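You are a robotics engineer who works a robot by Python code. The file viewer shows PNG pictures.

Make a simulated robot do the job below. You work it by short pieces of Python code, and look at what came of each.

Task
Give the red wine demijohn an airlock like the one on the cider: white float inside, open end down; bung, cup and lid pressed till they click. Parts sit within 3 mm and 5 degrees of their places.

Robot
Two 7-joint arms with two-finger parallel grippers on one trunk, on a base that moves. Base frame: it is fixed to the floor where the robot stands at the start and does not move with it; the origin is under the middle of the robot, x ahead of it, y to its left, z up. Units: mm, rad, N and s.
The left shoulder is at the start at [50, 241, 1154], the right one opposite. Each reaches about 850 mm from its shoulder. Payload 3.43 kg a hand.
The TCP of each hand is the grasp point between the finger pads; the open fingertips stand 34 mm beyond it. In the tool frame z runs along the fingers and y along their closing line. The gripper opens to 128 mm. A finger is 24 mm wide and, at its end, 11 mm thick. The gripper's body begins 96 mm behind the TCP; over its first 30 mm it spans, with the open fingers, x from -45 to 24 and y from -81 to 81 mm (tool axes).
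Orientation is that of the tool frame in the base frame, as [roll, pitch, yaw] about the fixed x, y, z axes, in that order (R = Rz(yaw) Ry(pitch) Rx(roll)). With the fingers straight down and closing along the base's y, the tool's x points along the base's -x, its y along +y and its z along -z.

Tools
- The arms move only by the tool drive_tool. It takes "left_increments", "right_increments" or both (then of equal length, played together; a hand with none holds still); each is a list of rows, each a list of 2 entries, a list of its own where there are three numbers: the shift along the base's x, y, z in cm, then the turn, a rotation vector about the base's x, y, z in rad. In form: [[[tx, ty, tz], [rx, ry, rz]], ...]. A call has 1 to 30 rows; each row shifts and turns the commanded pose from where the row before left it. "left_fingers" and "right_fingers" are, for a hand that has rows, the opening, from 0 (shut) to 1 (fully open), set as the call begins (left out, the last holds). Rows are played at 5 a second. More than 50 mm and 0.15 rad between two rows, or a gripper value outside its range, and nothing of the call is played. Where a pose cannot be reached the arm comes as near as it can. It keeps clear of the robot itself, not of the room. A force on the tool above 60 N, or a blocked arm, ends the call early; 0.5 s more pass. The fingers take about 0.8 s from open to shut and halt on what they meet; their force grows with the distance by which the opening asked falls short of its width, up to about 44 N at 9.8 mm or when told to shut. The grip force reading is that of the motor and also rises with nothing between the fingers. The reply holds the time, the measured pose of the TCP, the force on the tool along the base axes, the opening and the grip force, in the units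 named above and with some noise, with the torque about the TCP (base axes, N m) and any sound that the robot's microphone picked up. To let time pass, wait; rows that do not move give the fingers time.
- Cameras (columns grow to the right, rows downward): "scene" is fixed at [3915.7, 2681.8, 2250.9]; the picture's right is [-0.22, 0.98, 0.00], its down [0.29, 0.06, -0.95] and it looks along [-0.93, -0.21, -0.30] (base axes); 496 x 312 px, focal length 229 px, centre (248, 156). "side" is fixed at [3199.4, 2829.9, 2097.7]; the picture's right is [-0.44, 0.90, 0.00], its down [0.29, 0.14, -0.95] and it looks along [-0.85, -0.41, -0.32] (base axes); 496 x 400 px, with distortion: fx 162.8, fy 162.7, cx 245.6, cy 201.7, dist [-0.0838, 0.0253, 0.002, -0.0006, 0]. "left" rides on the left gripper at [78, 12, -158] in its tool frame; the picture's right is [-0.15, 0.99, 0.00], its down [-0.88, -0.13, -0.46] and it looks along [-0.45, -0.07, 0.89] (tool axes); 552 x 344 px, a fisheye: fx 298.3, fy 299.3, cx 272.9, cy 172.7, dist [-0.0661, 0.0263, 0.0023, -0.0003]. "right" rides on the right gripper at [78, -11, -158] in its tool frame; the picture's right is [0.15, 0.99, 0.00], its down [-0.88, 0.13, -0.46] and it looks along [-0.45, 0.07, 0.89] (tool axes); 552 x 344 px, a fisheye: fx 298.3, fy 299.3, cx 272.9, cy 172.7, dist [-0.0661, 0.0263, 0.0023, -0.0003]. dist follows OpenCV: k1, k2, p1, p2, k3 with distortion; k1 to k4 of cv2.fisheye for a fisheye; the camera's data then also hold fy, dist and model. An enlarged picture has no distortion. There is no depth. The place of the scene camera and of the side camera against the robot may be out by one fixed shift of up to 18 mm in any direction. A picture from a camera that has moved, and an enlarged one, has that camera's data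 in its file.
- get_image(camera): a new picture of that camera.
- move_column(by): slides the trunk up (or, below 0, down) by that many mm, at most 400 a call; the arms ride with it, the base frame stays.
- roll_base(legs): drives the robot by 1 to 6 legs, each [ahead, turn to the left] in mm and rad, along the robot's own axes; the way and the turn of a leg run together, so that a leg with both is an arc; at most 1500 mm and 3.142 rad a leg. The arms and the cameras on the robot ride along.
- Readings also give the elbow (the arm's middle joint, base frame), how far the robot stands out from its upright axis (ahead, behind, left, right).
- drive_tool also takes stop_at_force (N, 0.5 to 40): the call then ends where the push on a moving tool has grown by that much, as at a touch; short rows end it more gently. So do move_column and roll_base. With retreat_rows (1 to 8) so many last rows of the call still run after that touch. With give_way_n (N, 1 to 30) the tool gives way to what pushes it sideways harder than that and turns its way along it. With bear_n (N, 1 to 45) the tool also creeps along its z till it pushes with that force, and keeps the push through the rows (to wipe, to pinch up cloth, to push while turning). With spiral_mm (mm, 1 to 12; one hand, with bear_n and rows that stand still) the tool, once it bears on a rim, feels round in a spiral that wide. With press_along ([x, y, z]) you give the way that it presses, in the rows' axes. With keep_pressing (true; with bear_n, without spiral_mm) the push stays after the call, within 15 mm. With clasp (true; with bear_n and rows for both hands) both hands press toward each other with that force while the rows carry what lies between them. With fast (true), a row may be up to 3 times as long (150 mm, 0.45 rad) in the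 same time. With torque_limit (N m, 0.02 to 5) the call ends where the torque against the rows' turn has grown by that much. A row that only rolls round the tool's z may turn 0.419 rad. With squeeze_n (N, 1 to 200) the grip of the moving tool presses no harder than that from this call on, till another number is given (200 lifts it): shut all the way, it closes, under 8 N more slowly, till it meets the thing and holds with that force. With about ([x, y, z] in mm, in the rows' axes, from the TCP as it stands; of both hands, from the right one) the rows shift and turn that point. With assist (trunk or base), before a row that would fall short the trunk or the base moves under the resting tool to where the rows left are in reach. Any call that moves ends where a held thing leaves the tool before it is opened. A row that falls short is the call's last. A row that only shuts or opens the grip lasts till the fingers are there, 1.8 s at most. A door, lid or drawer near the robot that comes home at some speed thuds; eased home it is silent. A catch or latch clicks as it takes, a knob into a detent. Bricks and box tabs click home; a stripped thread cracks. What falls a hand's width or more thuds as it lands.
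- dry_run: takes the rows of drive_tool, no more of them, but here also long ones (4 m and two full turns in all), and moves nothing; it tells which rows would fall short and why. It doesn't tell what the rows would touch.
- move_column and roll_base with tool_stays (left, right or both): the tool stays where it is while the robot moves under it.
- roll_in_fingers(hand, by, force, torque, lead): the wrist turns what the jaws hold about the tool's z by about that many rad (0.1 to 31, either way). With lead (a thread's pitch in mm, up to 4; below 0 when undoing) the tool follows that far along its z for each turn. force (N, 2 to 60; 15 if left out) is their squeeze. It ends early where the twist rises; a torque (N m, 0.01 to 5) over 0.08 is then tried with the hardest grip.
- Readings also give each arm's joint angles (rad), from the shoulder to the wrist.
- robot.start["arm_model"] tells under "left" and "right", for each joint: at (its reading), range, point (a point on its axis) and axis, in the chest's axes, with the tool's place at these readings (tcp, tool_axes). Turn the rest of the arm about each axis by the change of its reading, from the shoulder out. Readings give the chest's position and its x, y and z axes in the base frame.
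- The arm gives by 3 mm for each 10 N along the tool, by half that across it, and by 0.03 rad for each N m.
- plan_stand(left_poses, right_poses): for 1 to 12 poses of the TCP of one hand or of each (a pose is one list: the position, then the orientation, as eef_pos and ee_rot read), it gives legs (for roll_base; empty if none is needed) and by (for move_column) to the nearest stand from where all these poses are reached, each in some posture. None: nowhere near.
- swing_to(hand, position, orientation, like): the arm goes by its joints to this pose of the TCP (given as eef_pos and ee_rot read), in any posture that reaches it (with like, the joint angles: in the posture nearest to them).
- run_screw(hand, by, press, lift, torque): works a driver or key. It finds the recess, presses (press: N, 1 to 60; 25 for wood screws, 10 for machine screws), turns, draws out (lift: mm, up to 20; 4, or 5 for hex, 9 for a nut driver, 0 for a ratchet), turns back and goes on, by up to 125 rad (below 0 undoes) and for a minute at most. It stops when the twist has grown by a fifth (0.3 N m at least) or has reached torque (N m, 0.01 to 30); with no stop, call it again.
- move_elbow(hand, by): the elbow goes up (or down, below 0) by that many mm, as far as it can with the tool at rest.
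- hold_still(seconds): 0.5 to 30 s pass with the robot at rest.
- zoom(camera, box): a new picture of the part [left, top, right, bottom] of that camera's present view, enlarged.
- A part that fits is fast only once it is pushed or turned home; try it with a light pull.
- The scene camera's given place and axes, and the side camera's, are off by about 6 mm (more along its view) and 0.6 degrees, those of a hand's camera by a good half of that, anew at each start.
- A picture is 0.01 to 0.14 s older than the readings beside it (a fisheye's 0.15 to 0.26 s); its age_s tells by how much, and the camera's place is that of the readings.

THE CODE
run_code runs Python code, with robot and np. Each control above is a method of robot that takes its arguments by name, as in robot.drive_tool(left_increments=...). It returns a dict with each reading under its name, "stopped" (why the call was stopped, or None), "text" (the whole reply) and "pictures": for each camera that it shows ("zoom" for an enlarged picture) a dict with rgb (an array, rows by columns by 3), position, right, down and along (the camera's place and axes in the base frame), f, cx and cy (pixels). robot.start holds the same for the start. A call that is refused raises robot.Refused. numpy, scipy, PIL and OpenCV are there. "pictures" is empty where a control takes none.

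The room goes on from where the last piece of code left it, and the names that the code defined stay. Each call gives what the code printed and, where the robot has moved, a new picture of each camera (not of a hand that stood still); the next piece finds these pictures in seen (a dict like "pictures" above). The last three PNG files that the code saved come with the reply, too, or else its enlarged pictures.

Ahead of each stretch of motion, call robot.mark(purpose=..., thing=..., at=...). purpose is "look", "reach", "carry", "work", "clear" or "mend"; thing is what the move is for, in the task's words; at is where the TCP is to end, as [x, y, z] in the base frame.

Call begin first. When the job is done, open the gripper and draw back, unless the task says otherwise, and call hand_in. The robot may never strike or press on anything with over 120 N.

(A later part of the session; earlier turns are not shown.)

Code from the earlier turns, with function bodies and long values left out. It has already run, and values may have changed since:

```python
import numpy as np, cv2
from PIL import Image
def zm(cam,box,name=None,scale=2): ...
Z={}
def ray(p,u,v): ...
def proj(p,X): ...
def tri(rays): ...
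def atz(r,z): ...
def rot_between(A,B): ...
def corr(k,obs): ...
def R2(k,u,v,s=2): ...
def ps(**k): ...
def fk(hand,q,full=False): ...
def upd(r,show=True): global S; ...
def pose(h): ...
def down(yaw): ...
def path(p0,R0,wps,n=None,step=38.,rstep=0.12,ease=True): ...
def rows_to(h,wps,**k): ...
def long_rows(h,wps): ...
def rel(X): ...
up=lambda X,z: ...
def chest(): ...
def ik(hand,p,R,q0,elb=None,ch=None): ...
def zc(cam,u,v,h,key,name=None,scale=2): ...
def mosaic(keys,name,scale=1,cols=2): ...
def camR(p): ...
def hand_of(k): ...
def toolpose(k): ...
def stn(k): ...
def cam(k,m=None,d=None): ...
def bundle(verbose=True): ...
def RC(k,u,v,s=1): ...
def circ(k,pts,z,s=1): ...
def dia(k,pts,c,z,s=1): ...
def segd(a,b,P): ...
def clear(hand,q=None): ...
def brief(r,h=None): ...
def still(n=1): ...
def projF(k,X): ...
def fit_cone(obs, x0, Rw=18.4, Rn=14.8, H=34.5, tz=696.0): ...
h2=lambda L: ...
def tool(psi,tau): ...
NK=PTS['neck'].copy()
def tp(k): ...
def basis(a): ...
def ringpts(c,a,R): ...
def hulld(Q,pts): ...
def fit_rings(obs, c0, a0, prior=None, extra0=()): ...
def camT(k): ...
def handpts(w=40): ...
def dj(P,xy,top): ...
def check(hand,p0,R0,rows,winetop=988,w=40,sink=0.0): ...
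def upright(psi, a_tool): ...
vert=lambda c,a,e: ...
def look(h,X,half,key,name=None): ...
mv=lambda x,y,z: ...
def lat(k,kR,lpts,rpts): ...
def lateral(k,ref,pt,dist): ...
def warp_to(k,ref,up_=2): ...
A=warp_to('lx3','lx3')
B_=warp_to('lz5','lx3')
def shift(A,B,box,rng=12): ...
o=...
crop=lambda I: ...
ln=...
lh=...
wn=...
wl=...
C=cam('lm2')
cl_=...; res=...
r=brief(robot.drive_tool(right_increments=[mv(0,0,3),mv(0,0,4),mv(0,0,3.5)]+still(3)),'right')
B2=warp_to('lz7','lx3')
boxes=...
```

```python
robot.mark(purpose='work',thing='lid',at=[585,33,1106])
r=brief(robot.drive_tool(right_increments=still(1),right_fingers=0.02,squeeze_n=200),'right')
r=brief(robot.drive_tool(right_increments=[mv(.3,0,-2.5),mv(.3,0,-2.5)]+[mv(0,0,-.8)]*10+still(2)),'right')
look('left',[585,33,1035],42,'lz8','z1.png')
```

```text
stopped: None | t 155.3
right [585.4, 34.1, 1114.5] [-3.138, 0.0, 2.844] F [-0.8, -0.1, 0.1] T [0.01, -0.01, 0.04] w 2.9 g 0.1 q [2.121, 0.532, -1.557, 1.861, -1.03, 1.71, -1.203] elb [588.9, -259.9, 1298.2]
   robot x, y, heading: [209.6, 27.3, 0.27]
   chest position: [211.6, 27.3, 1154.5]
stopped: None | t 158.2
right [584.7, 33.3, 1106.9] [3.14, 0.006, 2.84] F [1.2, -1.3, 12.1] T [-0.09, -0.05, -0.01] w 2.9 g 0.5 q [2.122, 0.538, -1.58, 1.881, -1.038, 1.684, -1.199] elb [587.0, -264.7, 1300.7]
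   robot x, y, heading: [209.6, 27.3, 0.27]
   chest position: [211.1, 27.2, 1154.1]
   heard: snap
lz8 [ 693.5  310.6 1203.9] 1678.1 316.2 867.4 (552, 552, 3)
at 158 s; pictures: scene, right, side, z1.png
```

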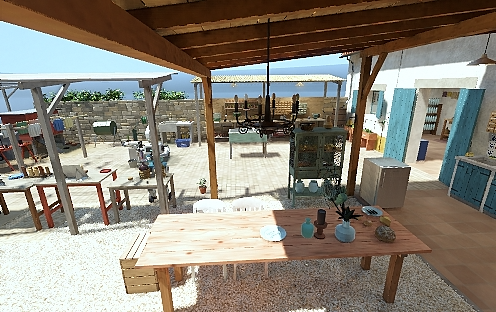

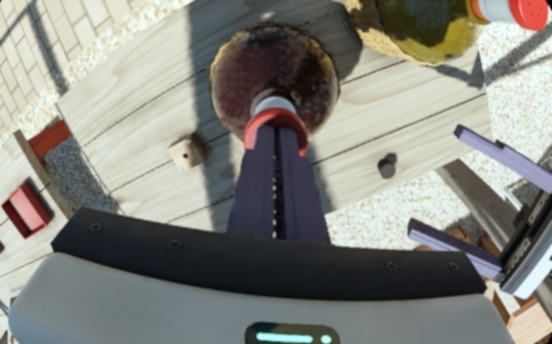

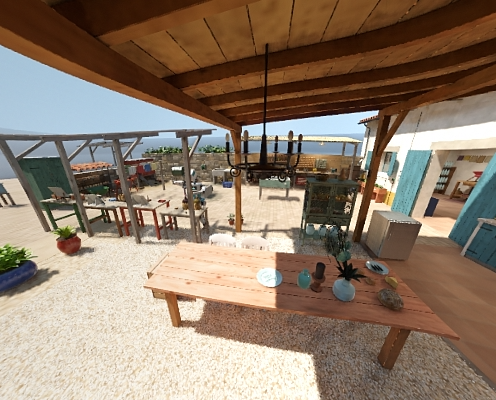

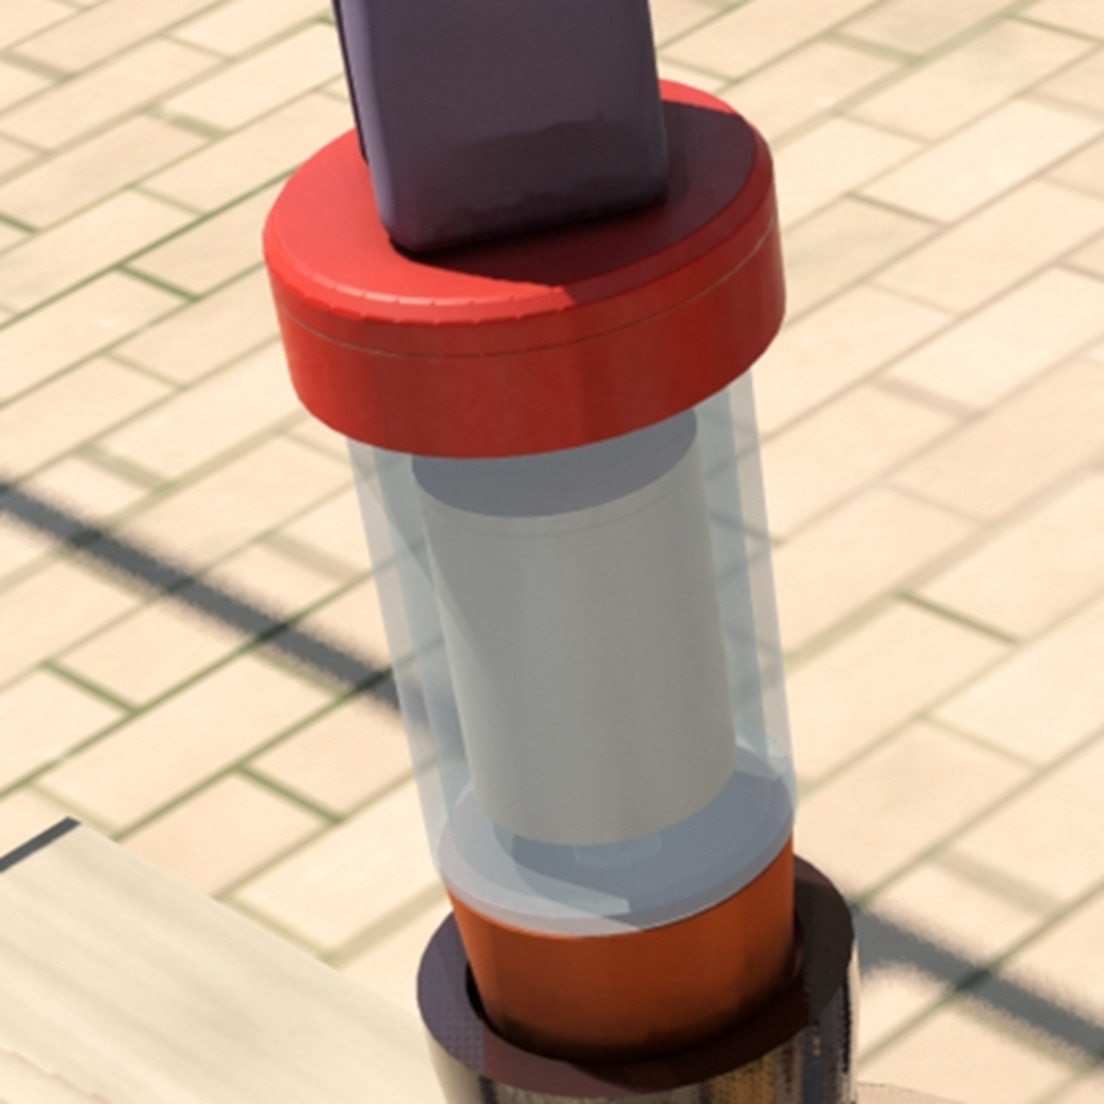

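```python
import inspect
look('left',[585,33,1025],70,'lA1','a.png')
look('left',[585,33,995],30,'lA2','b.png')
from PIL import Image
Image.fromarray(robot.get_image(camera='left')['pictures']['left']['rgb']).resize((1104,688)).save('c.png')
```

```text
lA1 [ 693.5  310.6 1203.9] 991.8 296.5 619.4 (552, 552, 3)
lA2 [ 693.5  310.6 1203.9] 2059.2 286.6 774.0 (552, 552, 3)
at 158 s; pictures: a.png, b.png, c.png
```

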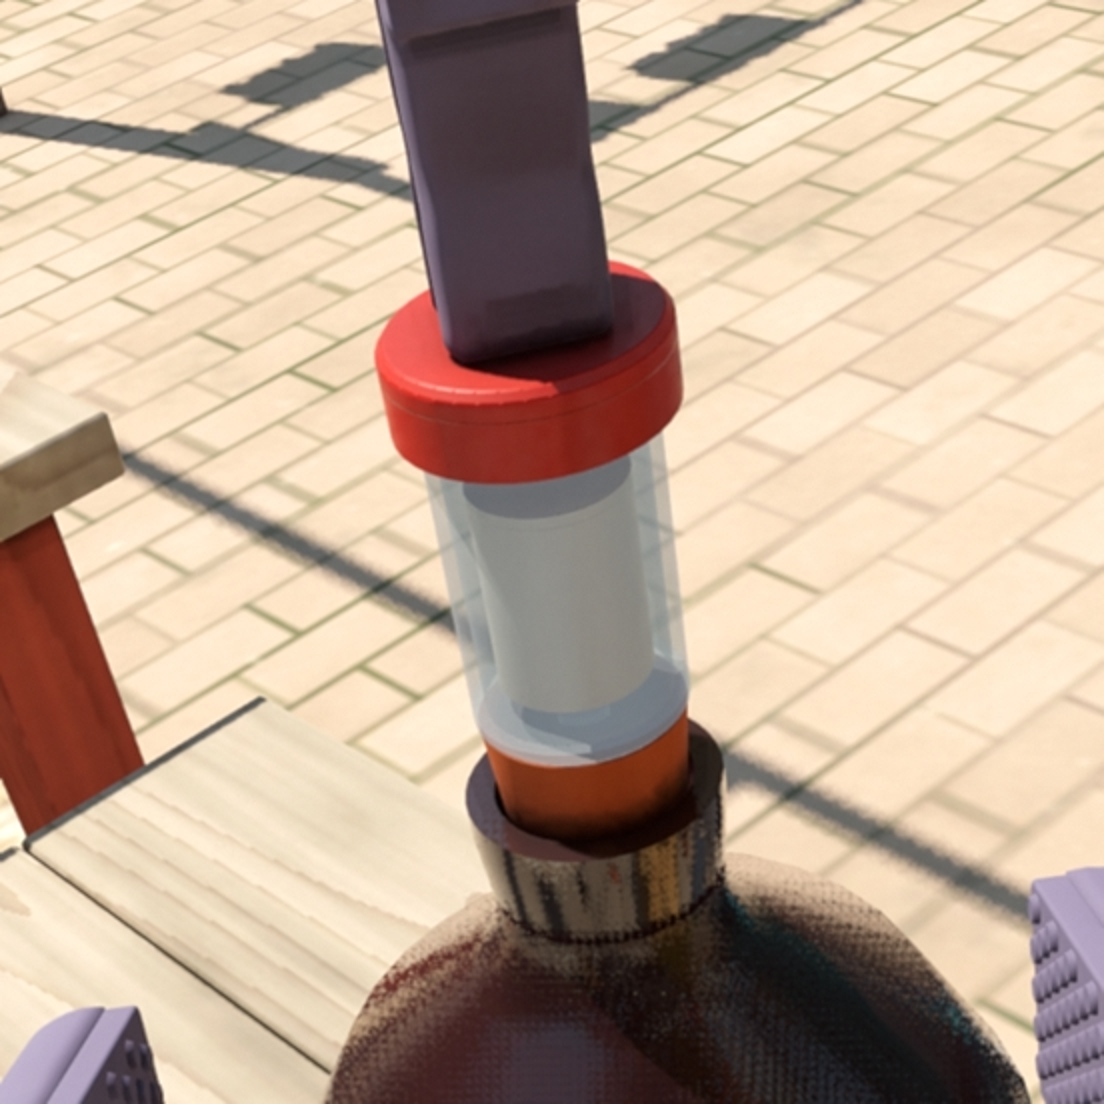

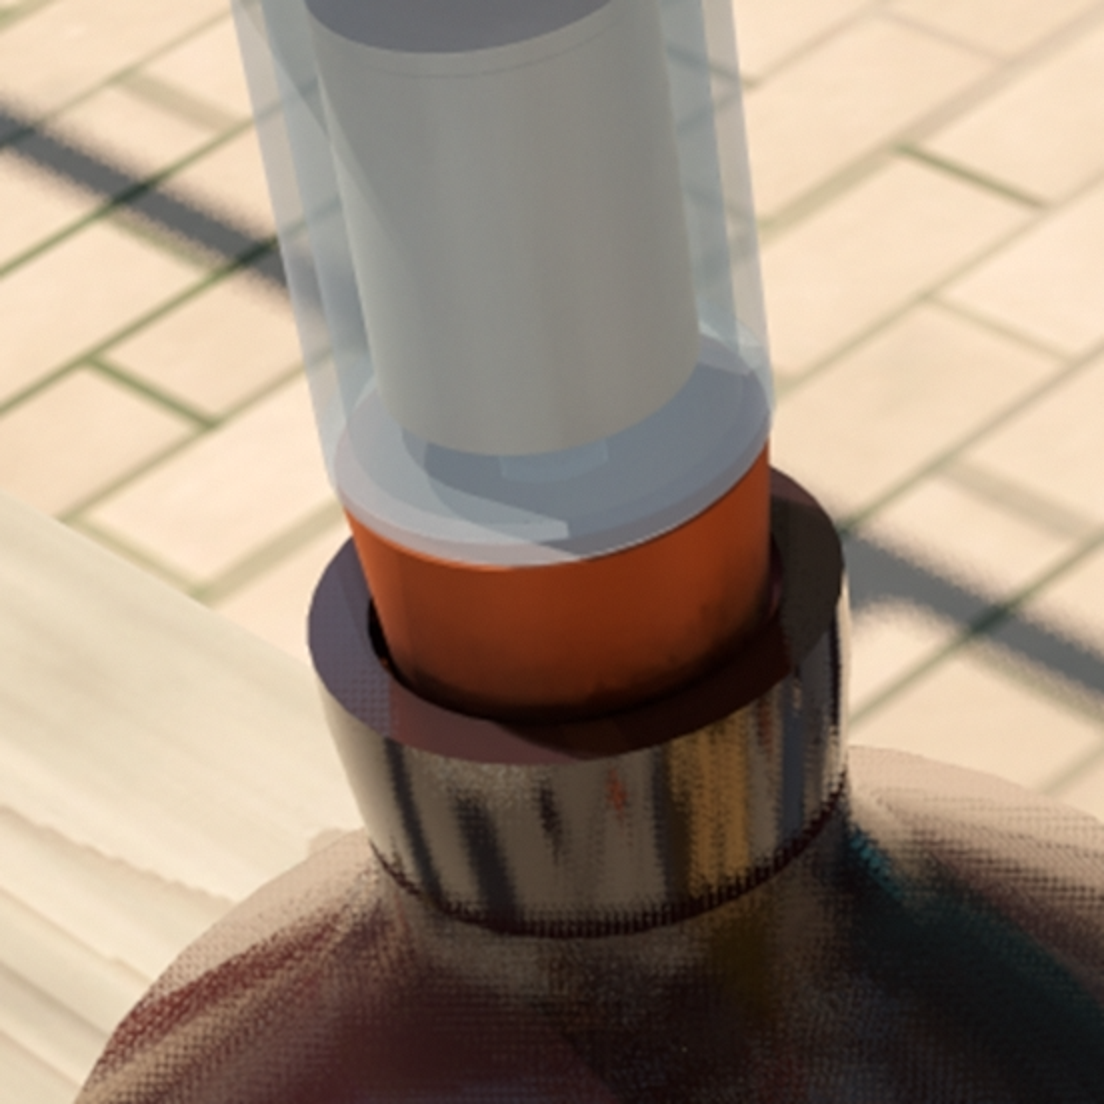

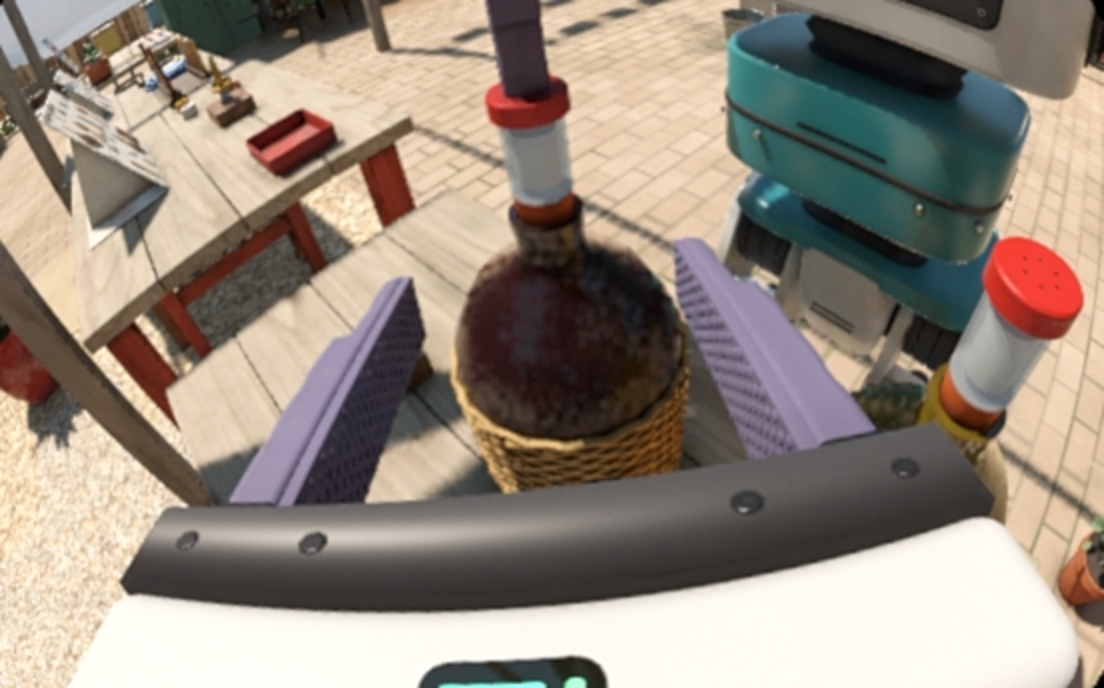

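```python
p,R=pose('right')
goal=np.array([565,-120,1165.])
rows2=path(p+[0,0,16],R,[(p+[0,-8,40],R),(goal,R)])
print(robot.dry_run(right_increments=rows2)['text'][:300])
robot.mark(purpose='clear',thing='lid',at=list(goal))
r=brief(robot.drive_tool(right_increments=[mv(0,0,3),mv(0,0,4),mv(0,0,6),mv(0,0,9)]),'right')
p,R=pose('right')
if abs(r['right_ft_force'][2])<2:
    r=brief(robot.drive_tool(right_increments=path(p,R,[(p+[0,-8,22],R),(goal,R)])+still(2),right_fingers=0.7),'right')
look('left',[585,33,995],30,'lA3','b.png')
A=warp_to('lx3','lA3'); B=warp_to('lA3','lA3'); C=warp_to('lA2','lA3')
Image.fromarray(np.hstack([A[200:1000,200:950],B[200:1000,200:950]])).save('a.png')
for nm,box in dict(neckL=(295,560,350,720),neckR=(800,470,860,620),neckF=(420,740,700,790),cupbot=(380,510,740,590),bungL=(335,500,380,560),bungR=(750,400,790,470)).items():
    print(nm,shift(A,B,box,20),shift(C,B,box,20))
```

```text
every row is in reach
stopped: None | t 159.3
right [585.5, 33.3, 1124.6] [3.14, 0.0, 2.843] F [0.4, -0.3, 1.2] T [-0.04, 0.01, -0.03] w 2.9 g 0.0 q [2.142, 0.525, -1.557, 1.836, -1.011, 1.721, -1.215] elb [585.1, -261.2, 1306.2]
   robot x, y, heading: [209.6, 27.3, 0.27]
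   chest position: [211.5, 27.3, 1154.0]
stopped: None | t 161.2
right [563.8, -119.0, 1163.5] [3.137, 0.0, 2.845] F [-0.1, -0.5, -0.5] T [0.0, 0.03, -0.03] w 89.1 g 0.1 q [2.26, 0.986, -1.466, 2.049, -0.878, 1.957, -1.347] elb [528.5, -392.5, 1271.6]
   robot x, y, heading: [209.6, 27.3, 0.27]
   chest position: [211.4, 28.3, 1153.4]
lA3 [ 694.   310.9 1203.8] 2059.2 285.1 775.9 (552, 552, 3)
neckL (2.8, 2.6, 0.995) (5.9, -0.9, 0.994)
neckR (3.4, 2.0, 0.991) (5.7, -0.1, 0.992)
neckF (9, 20, 0.396) (5.5, -0.5, 0.985)
cupbot (3.1, 6.5, 0.996) (2.5, -0.0, 0.999)
bungL (2.1, 3.5, 0.986) (4.3, 0.8, 0.992)
bungR (4.1, 3.5, 0.997) (3.9, -1.2, 0.999)
at 161 s; pictures: scene, right, side, b.png, a.png
```

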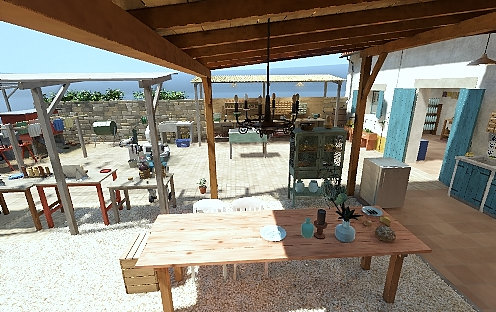

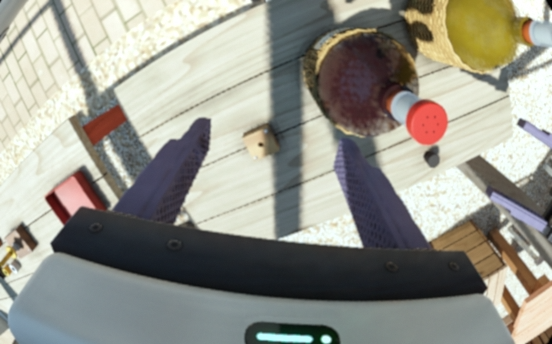

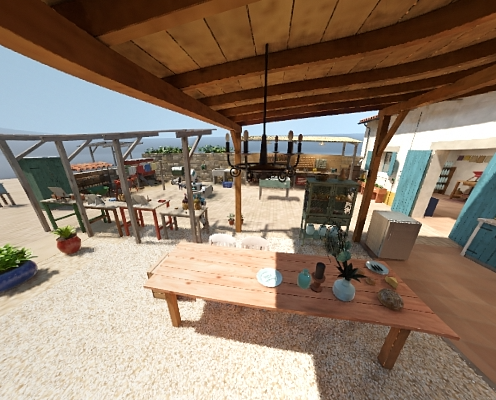

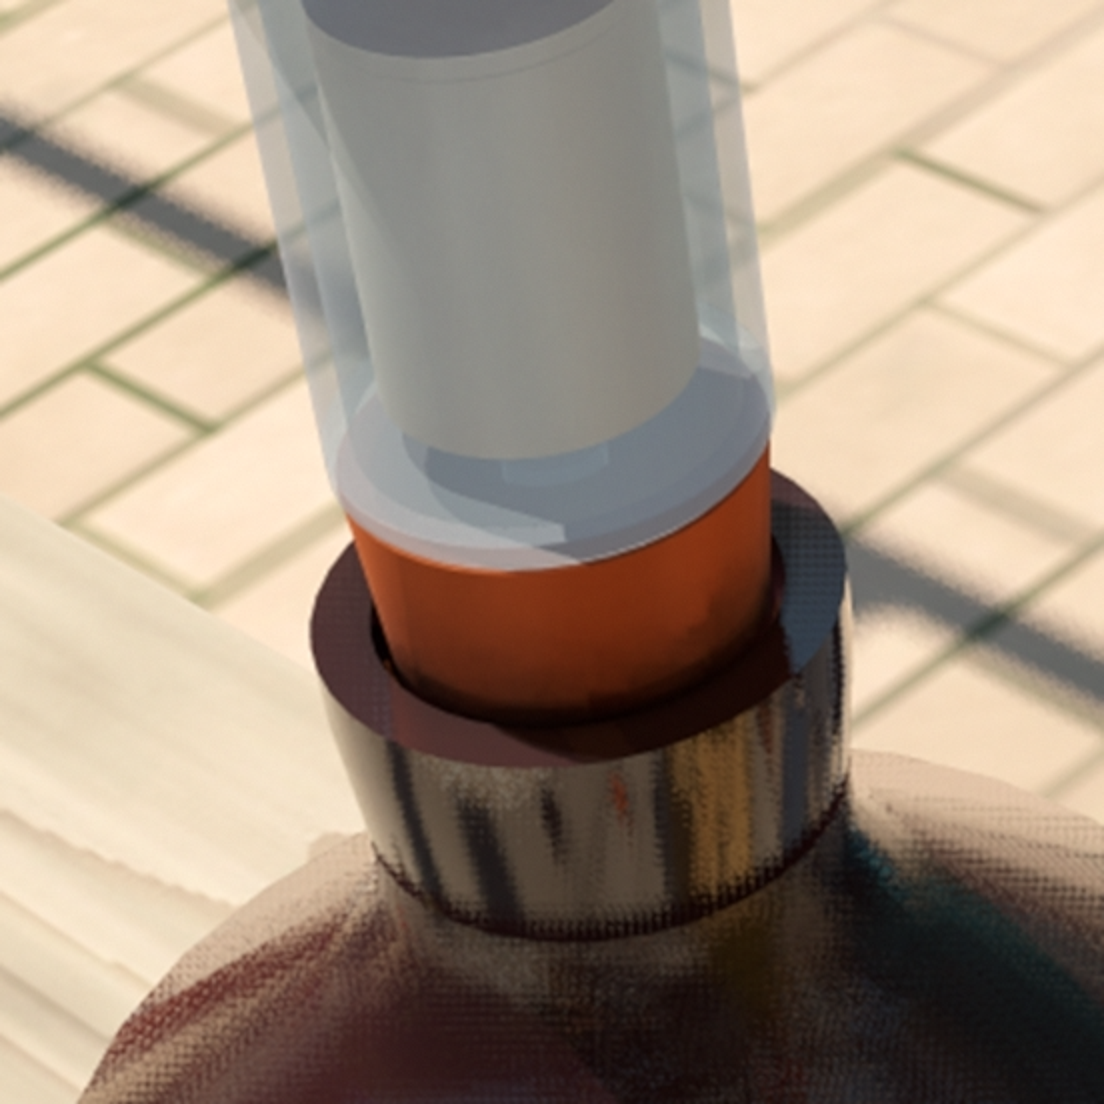

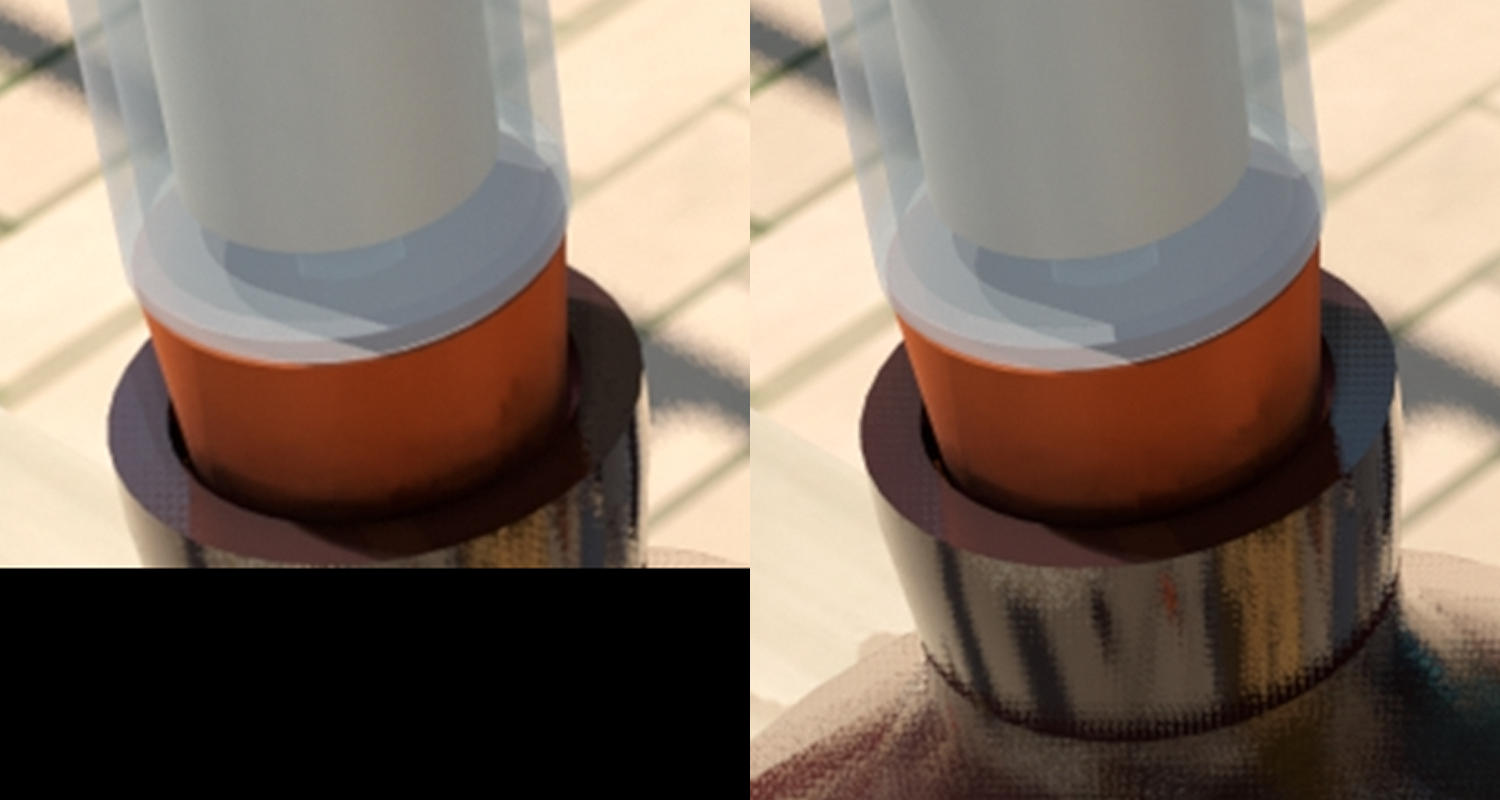

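```python
NKc=np.array([585.3,33.5,988.0])
p,R=pose('left')
for psi in (1.15,1.3):
  for bdeg in (45,52):
    b=np.radians(bdeg); Rg=tool(psi,-(np.pi/2-b)); e=np.array([np.cos(psi),np.sin(psi),0])
    corner=NKc+10*e+[0,0,10]
    tcp=corner-Rg.apply([12,0,34]); pre=tcp-25*Rg.apply([0,0,1])
    print(psi,bdeg,tcp.round(1),pre.round(1),Rg.apply([0,0,1]).round(2),Rg.apply([1,0,0]).round(2))
    rows=path(p,R,[(pre,Rg)])
    print(robot.dry_run(left_increments=rows)['text'][:300])
    check('left',p,R,rows,winetop=1072,w=55)
```

```text
1.15 45 [ 602.7   72.3 1013.6] [ 609.9   88.5 1031.2] [-0.29 -0.65 -0.71] [-0.29 -0.65  0.71]
every row is in reach
0 [ 652.  187. 1069.] q [ 1.49  0.4  -1.35  0.99 -0.57  1.73 -1.51] e 0.0 elbow [ 448.  452. 1133.] hand 117.0 107.0 arm 102.0 311.0
1 [ 642.  166. 1061.] q [ 1.5   0.42 -1.37  1.12 -0.63  1.64 -1.46] e 0.0 elbow [ 446.  456. 1138.] hand 103.0 84.0 arm 101.0 288.0
2 [ 632.  140. 1051.] q [ 1.53  0.42 -1.4   1.24 -0.69  1.54 -1.39] e 0.0 elbow [ 447.  456. 1145.] hand 91.0 58.0 arm 95.0 256.0
3 [ 621.  114. 1041.] q [ 1.56  0.4  -1.44  1.35 -0.76  1.46 -1.31] e 0.0 elbow [ 450.  451. 1154.] hand 85.0 33.0 arm 88.0 221.0
4 [ 613.   96. 1034.] q [ 1.59  0.37 -1.46  1.41 -0.8   1.41 -1.25] e 0.0 elbow [ 454.  445. 1161.] hand 86.0 18.0 arm 84.0 197.0
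5 [ 610.   88. 1031.] q [ 1.6   0.36 -1.47  1.43 -0.83  1.39 -1.22] e 0.0 elbow [ 456.  441. 1165.] hand 87.0 12.0 arm 83.0 187.0
1.15 52 [ 601.8   70.4 1017.4] [ 608.1   84.4 1037.1] [-0.25 -0.56 -0.79] [-0.32 -0.72  0.62]
every row is in reach
0 [ 652.  189. 1071.] q [ 1.49  0.4  -1.35  0.98 -0.57  1.74 -1.52] e 0.0 elbow [ 449.  452. 1134.] hand 118.0 109.0 arm 102.0 312.0
1 [ 645.  171. 1065.] q [ 1.51  0.42 -1.37  1.1  -0.63  1.66 -1.47] e 0.0 elbow [ 447.  456. 1141.] hand 106.0 90.0 arm 104.0 294.0
2 [ 635.  149. 1058.] q [ 1.55  0.42 -1.4   1.21 -0.69  1.57 -1.4 ] e 0.0 elbow [ 447.  456. 1150.] hand 95.0 68.0 arm 102.0 267.0
3 [ 626.  128. 1051.] q [ 1.59  0.4  -1.43  1.31 -0.75  1.5  -1.32] e 0.0 elbow [ 449.  452. 1161.] hand 87.0 47.0 arm 98.0 238.0
4 [ 617.  106. 1044.] q [ 1.63  0.37 -1.46  1.4  -0.82  1.44 -1.23] e 0.0 elbow [ 454.  444. 1173.] hand 86.0 27.0 arm 96.0 209.0
5 [ 611.   91. 1039.] q [ 1.66  0.34 -1.49  1.44 -0.86  1.41 -1.17] e 0.0 elbow [ 458.  436. 1183.] hand 89.0 15.0 arm 95.0 189.0
6 [ 608.   84. 1037.] q [ 1.68  0.33 -1.5   1.46 -0.88  1.39 -1.14] e 0.0 elbow [ 460.  432. 1187.] hand 91.0 10.0 arm 96.0 181.0
1.3 45 [ 596.7   74.5 1013.6] [ 601.4   91.5 1031.2] [-0.19 -0.68 -0.71] [-0.19 -0.68  0.71]
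every row is in reach
0 [ 651.  188. 1069.] q [ 1.48  0.42 -1.35  1.01 -0.57  1.71 -1.5 ] e 0.0 elbow [ 445.  457. 1132.] hand 114.0 107.0 arm 106.0 312.0
1 [ 640.  166. 1061.] q [ 1.5   0.46 -1.37  1.18 -0.63  1.58 -1.42] e 0.0 elbow [ 438.  467. 1136.] hand 95.0 85.0 arm 106.0 290.0
2 [ 627.  141. 1051.] q [ 1.52  0.49 -1.4   1.35 -0.7   1.45 -1.32] e 0.0 elbow [ 434.  472. 1144.] hand 77.0 58.0 arm 100.0 256.0
3 [ 614.  116. 1041.] q [ 1.56  0.49 -1.44  1.49 -0.78  1.34 -1.19] e 0.0 elbow [ 434.  473. 1154.] hand 67.0 34.0 arm 92.0 221.0
4 [ 605.   99. 1034.] q [ 1.6   0.47 -1.47  1.57 -0.84  1.27 -1.1 ] e 0.0 elbow [ 436.  469. 1163.] hand 63.0 18.0 arm 87.0 197.0
5 [ 601.   92. 1031.] q [ 1.61  0.46 -1.49  1.6  -0.86  1.24 -1.06] e 0.0 elbow [ 438.  467. 1167.] hand 63.0 12.0 arm 86.0 187.0
1.3 52 [ 596.1   72.4 1017.4] [ 600.2   87.2 1037.1] [-0.16 -0.59 -0.79] [-0.21 -0.76  0.62]
every row is in reach
0 [ 652.  189. 1071.] q [ 1.49  0.42 -1.35  1.   -0.57  1.72 -1.5 ] e 0.0 elbow [ 446.  455. 1134.] hand 116.0 109.0 arm 105.0 313.0
1 [ 643.  172. 1065.] q [ 1.51  0.45 -1.37  1.15 -0.63  1.62 -1.43] e 0.0 elbow [ 440.  464. 1140.] hand 100.0 91.0 arm 108.0 295.0
2 [ 632.  150. 1058.] q [ 1.54  0.47 -1.4   1.3  -0.69  1.51 -1.33] e 0.0 elbow [ 437.  469. 1149.] hand 83.0 68.0 arm 106.0 267.0
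3 [ 621.  129. 1051.] q [ 1.59  0.47 -1.43  1.42 -0.76  1.41 -1.22] e 0.0 elbow [ 436.  469. 1161.] hand 72.0 47.0 arm 102.0 238.0
4 [ 611.  108. 1044.] q [ 1.64  0.45 -1.47  1.52 -0.84  1.33 -1.1 ] e 0.0 elbow [ 439.  465. 1175.] hand 69.0 28.0 arm 99.0 209.0
5 [ 603.   94. 1039.] q [ 1.68  0.43 -1.5   1.59 -0.89  1.29 -1.01] e 0.0 elbow [ 443.  458. 1186.] hand 73.0 15.0 arm 99.0 189.0
6 [ 600.   87. 1037.] q [ 1.7   0.42 -1.52  1.61 -0.92  1.27 -0.97] e 0.0 elbow [ 445.  455. 1191.] hand 76.0 10.0 arm 99.0 181.0
at 161 s; pictures: scene, side
```

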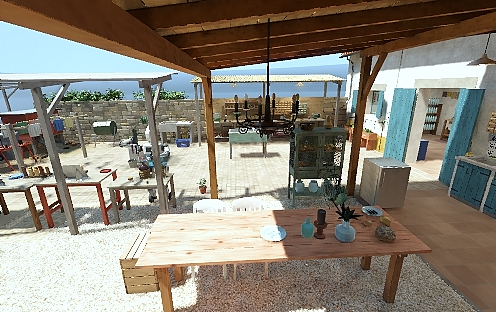

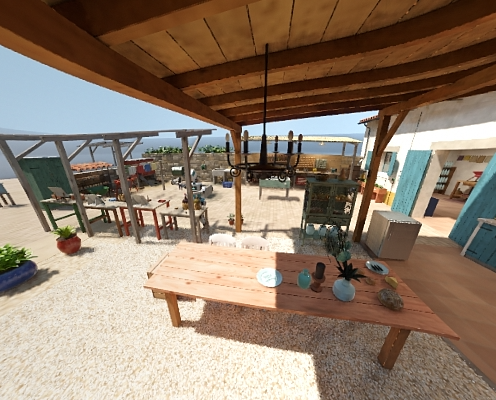

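```python
psi=1.15; b=np.radians(52); Rg=tool(psi,-(np.pi/2-b)); eS=np.array([np.cos(psi),np.sin(psi),0]); eY=Rg.apply([0,1,0])
corner=NKc+10*eS+[0,0,10]; tcpG=corner-Rg.apply([12,0,34]); pre=tcpG-16*Rg.apply([0,0,1])
robot.mark(purpose='mend',thing='bung',at=list(tcpG))
p,R=pose('left')
r=brief(robot.drive_tool(left_increments=path(p,R,[(pre,Rg)],n=8)+still(2),left_fingers=46/128,squeeze_n=10),'left')
look('left',NKc+8*eS+[0,0,12],55,'lB1','a.png')
look('right',NKc+8*eS+[0,0,15],40,'rB1','b.png')
```

```text
stopped: None | t 163.7
left [606.4, 78.4, 1029.0] [-3.137, -0.662, -1.992] F [0.4, 0.8, -0.2] T [-0.02, -0.02, -0.01] w 59.9 g 0.0 q [1.677, 0.318, -1.524, 1.47, -0.885, 1.361, -1.14] elb [461.7, 430.2, 1186.1]
   robot x, y, heading: [209.6, 27.3, 0.27]
   chest position: [211.4, 28.3, 1153.5]
lB1 [ 610.1  116.6 1201.4] 1398.1 286.3 542.0 (552, 552, 3)
rB1 [ 485.8 -107.9 1321.2] 1411.0 -472.1 630.7 (552, 552, 3)
at 164 s; pictures: scene, left, side, a.png, b.png
```

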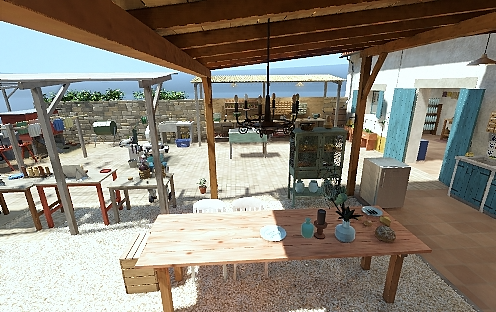

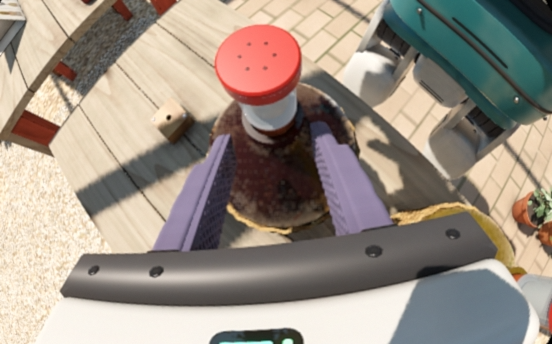

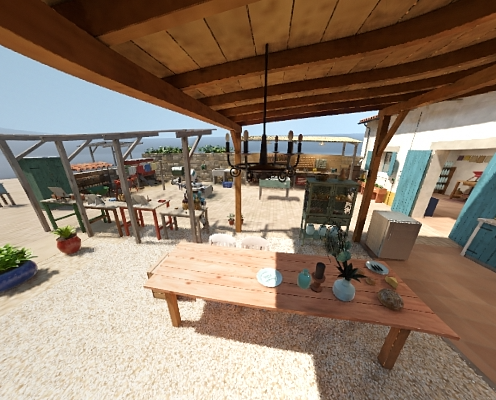

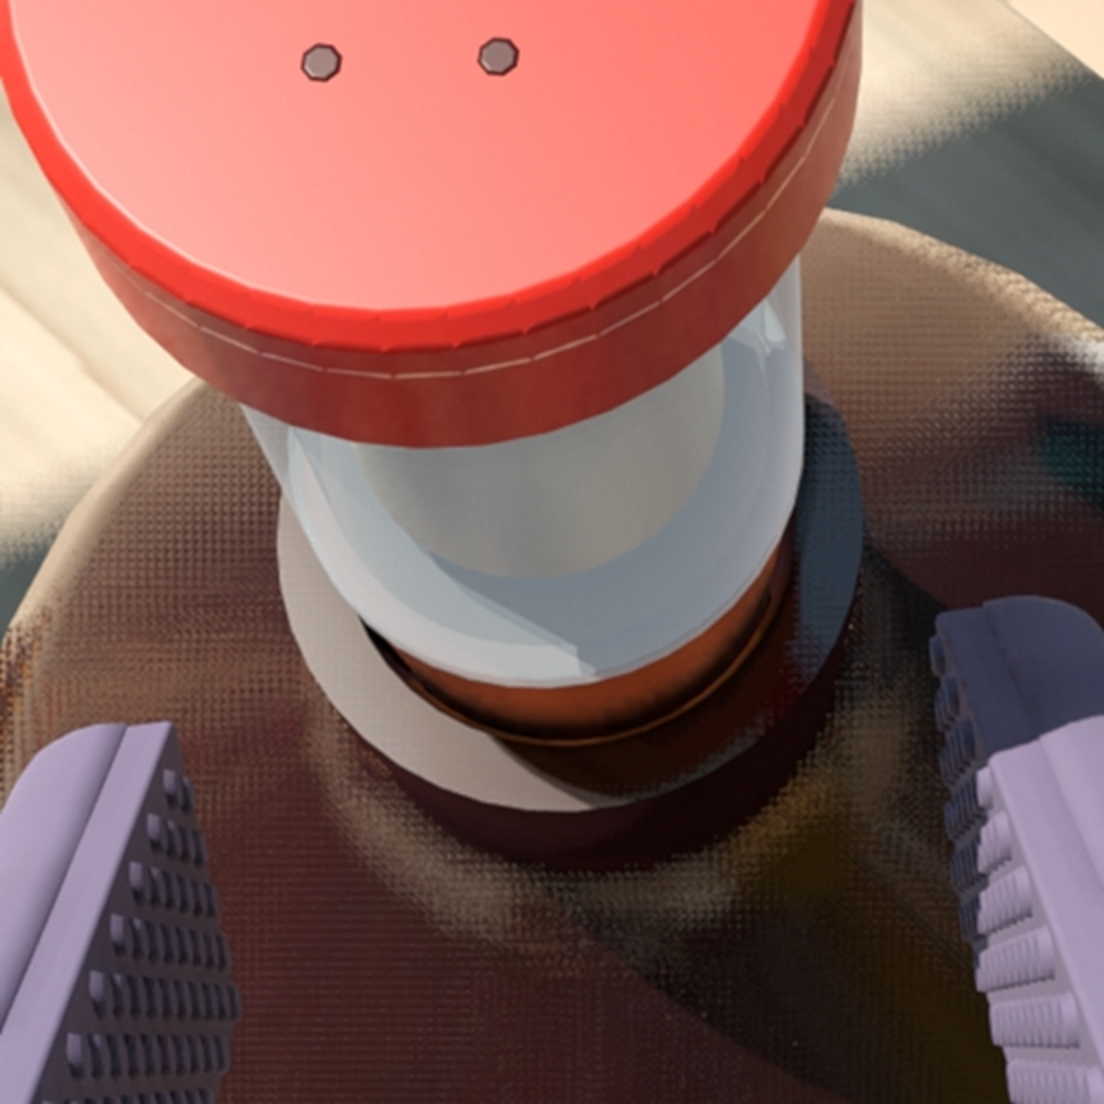

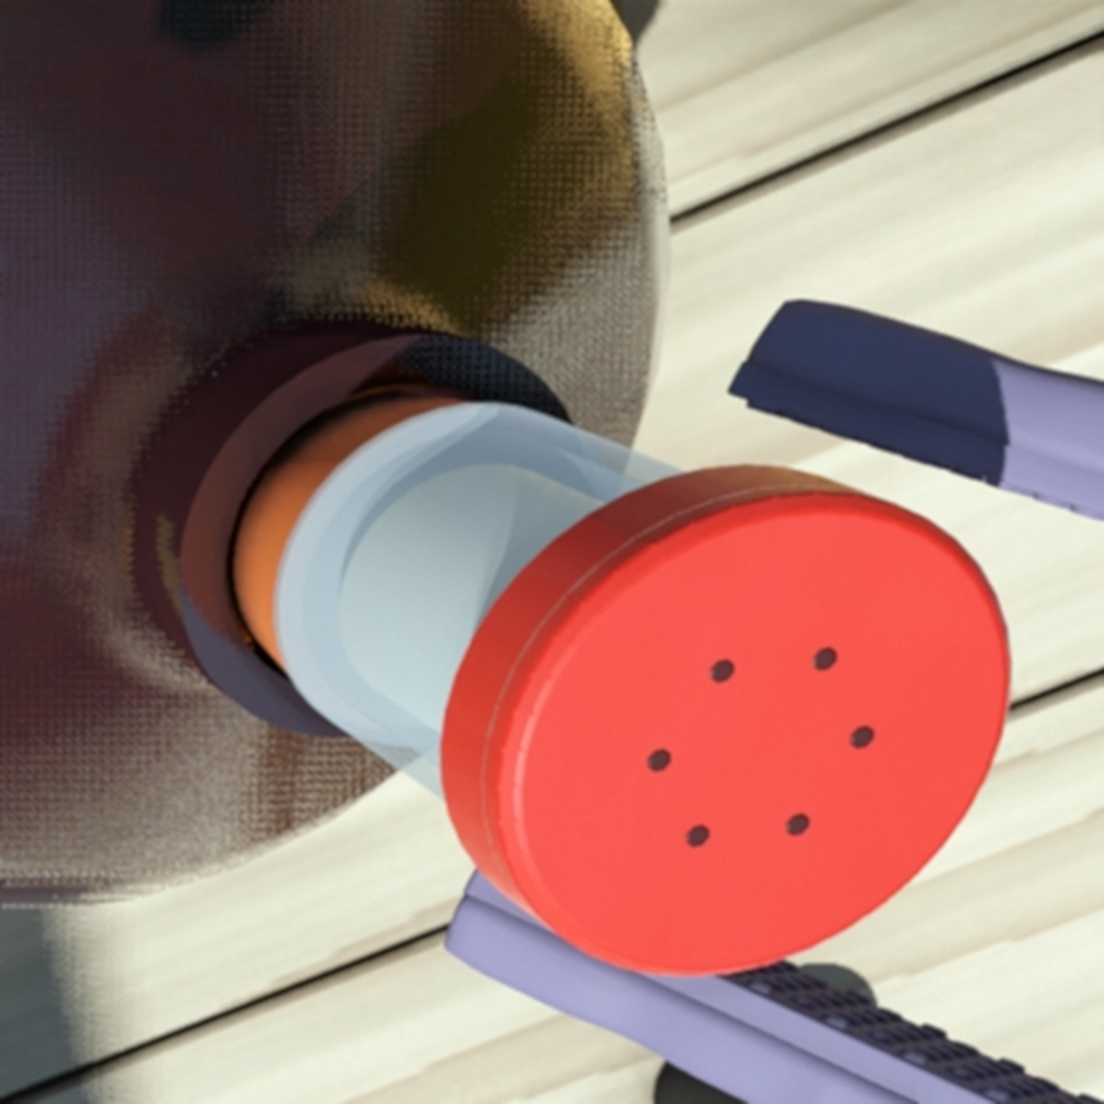

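```python
g=robot.get_image(camera='left'); print({k:v for k,v in g.items() if k not in('pictures',)}.keys()); print(g['text'][:600])
look('left',NKc+8*eS+[0,0,12],55,'lB2','a.png')
look('right',NKc+8*eS+[0,0,15],40,'rB2','b.png')
```

```text
dict_keys(['stopped', 'text', 'taken'])
taken
lB2 [ 610.1  116.6 1201.4] 1398.1 285.6 542.6 (552, 552, 3)
rB2 [ 485.8 -107.9 1321.2] 1411.0 -472.1 630.7 (552, 552, 3)
at 164 s; pictures: a.png, b.png
```

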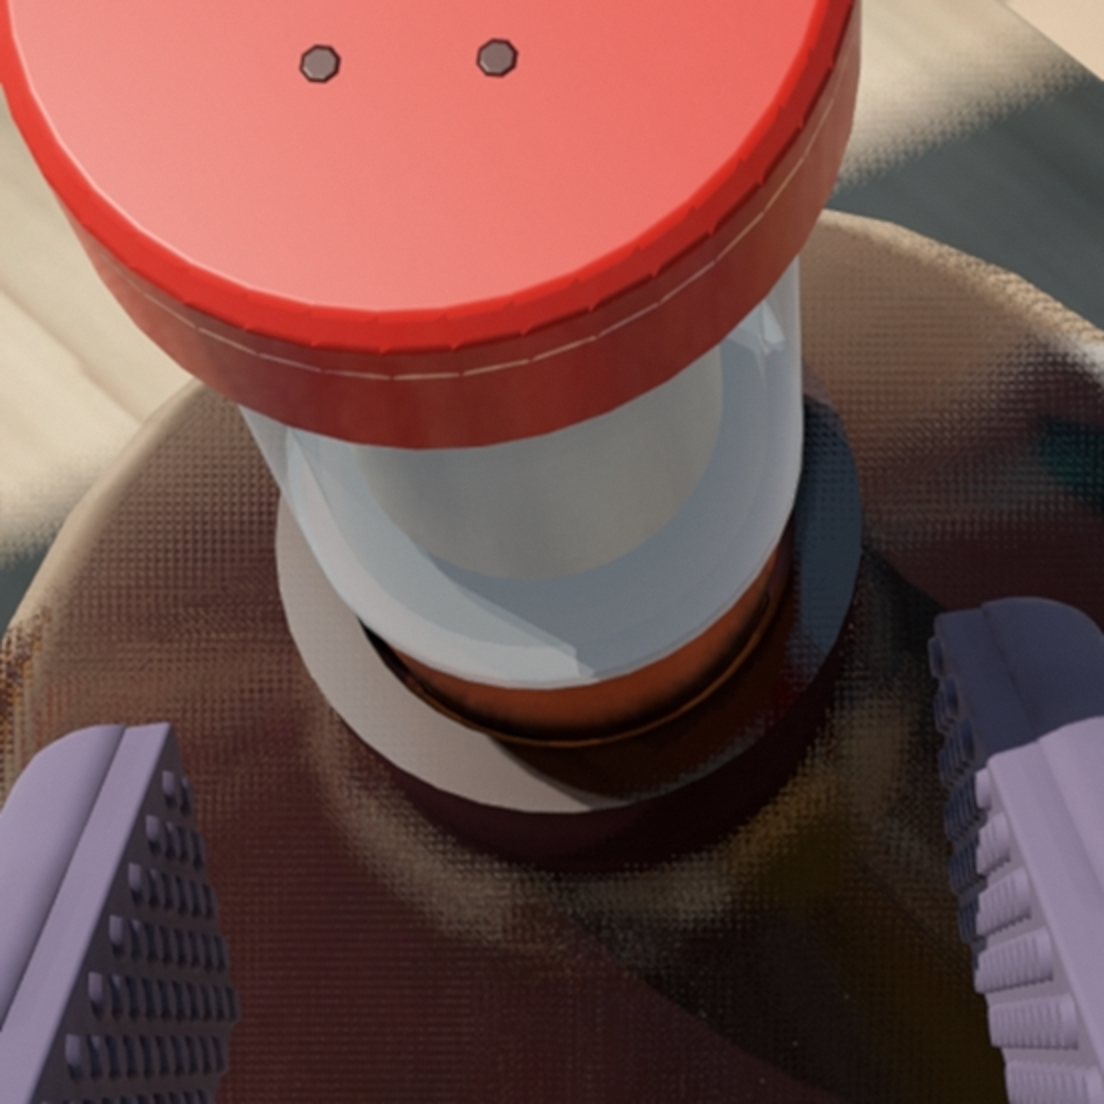

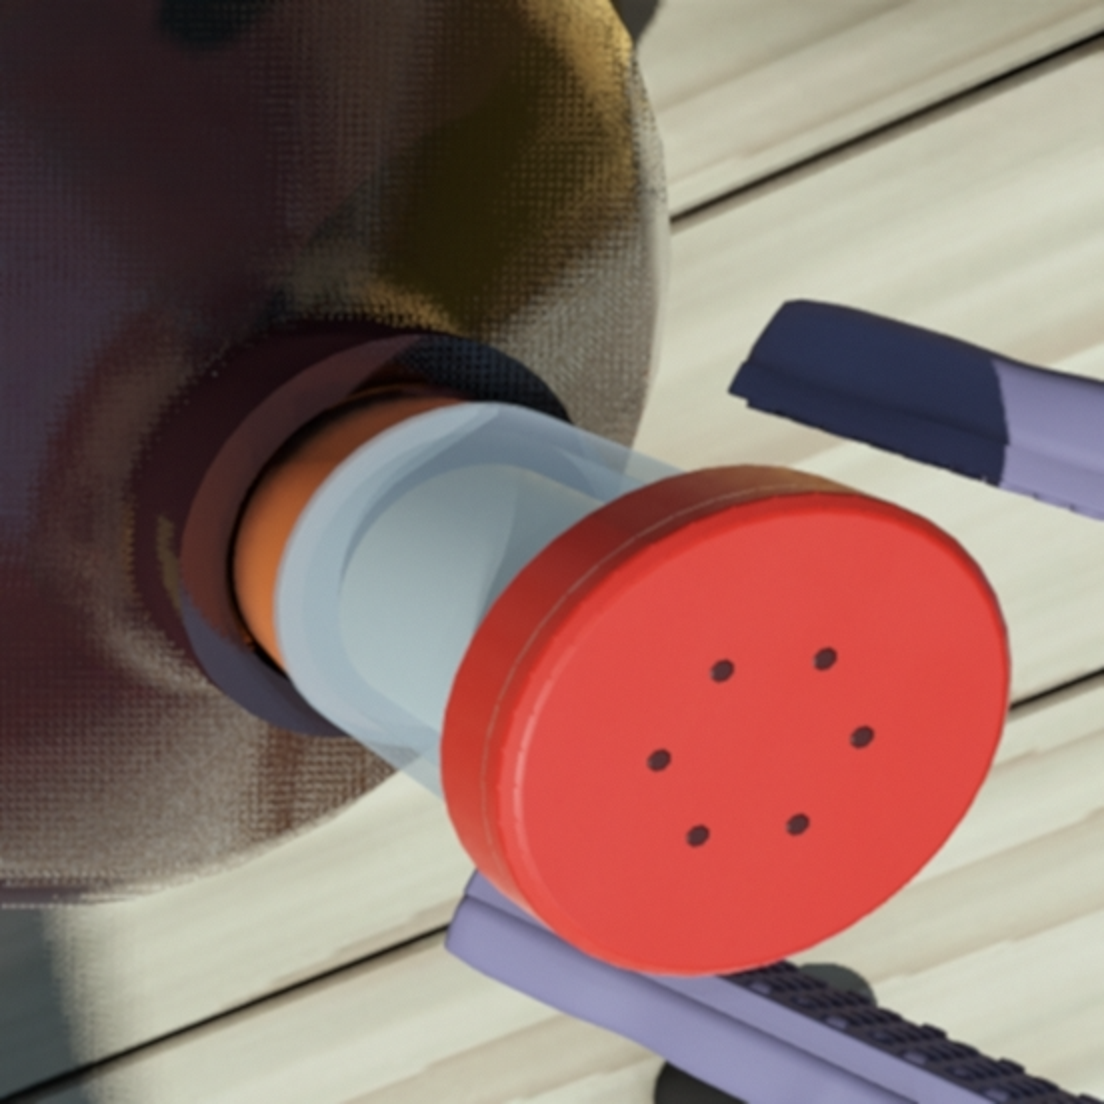

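```python
Lp=h2([(277,540),(283,605),(305,668),(345,727),(400,770),(470,801),(545,812),(600,810),(861,520),(855,470),(838,428),(851,603),(281,497)])
Rp=h2([(181,570),(187,515),(210,462),(250,411),(300,372),(355,345),(410,335),(470,342),(520,365),(555,398),(186,620),(240,703),(290,728),(330,737)])
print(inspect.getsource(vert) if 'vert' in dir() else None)
cl,al,_,el,sl=fit_rings([(cam('lB2'),[(0,23.55)],Lp)],NKc,[0,0,1],prior=vert)
cr,ar,_,er,sr=fit_rings([(cam('rB2'),[(0,23.55)],Rp)],NKc,[0,0,1],prior=vert)
print(cl,al,np.round(el,1),sl); print(cr,ar,np.round(er,1),sr)
t,Rt=tp('lB2'); print('tcp',t)
for y,uv in((-1,(169,722)),(1,(937,616))):
    X=t+Rt.apply([12,y*31,34]); print('model corner px',2*proj(cam('lB2'),X),uv, 'rel',(X-cl)@eS,(X-cl)@eY,(X-cl)[2])
o1,d1=RC('lB2',937,616,2); o2,d2=RC('rB2',728,391,2)
A=np.array([d1,-d2]).T; k=np.linalg.lstsq(A,(o2-cr)-(o1-cl),rcond=None)[0]
X1=o1-cl+k[0]*d1; X2=o2-cr+k[1]*d2
print('corner rel neck',[(round(X@eS,1),round(X@eY,1),round(X[2],1)) for X in(X1,X2)],'in tool',Rt.inv().apply(X1+cl-t))
o3,d3=RC('lB2',169,722,2)
for o,d in((o1,d1),(o3,d3)):
    oT=Rt.inv().apply(o-t); dT=Rt.inv().apply(d); print('at z=34',oT+dT*(34-oT[2])/dT[2])
```

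```text
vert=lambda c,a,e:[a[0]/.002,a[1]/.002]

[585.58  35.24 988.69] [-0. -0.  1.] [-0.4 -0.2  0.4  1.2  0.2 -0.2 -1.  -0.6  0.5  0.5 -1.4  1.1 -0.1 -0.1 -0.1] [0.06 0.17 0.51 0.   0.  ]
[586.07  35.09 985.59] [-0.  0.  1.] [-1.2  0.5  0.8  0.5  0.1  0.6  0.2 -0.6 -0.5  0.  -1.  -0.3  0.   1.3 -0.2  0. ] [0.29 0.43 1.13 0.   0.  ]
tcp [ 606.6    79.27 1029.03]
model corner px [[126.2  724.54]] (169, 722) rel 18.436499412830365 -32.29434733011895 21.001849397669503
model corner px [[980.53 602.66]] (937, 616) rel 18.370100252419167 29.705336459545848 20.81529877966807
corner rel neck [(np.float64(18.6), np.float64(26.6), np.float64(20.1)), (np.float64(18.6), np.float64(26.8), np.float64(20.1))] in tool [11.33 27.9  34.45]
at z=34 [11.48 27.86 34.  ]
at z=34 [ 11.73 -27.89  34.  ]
at 164 s; pictures: none, as the robot has not moved
```

```python
d=-10.3*eS+1.2*eY+np.array([0,0,-10.4])
robot.mark(purpose='mend',thing='bung',at=list(pose('left')[0]+d))
r=brief(robot.drive_tool(left_increments=[mv(*(d*w)) for w in(.25,.35,.28,.12)]+still(3),left_fingers=42/128),'left')
look('left',NKc+8*eS+[0,0,8],45,'lB3','a.png')
look('right',NKc+8*eS+[0,0,12],32,'rB3','b.png')
```

```text
stopped: None | t 165.7
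left [604.2, 68.8, 1019.4] [-3.137, -0.662, -1.992] F [0.2, 0.6, 0.5] T [0.03, -0.01, -0.02] w 41.8 g 0.0 q [1.663, 0.307, -1.532, 1.491, -0.901, 1.332, -1.126] elb [463.1, 428.1, 1182.9]
   robot x, y, heading: [209.6, 27.3, 0.27]
   chest position: [211.5, 28.2, 1153.5]
lB3 [ 606.4  107.7 1191. ] 1750.6 278.9 537.9 (552, 552, 3)
rB3 [ 485.8 -107.9 1321.2] 1786.7 -647.2 717.4 (552, 552, 3)
at 166 s; pictures: scene, left, side, a.png, b.png
```

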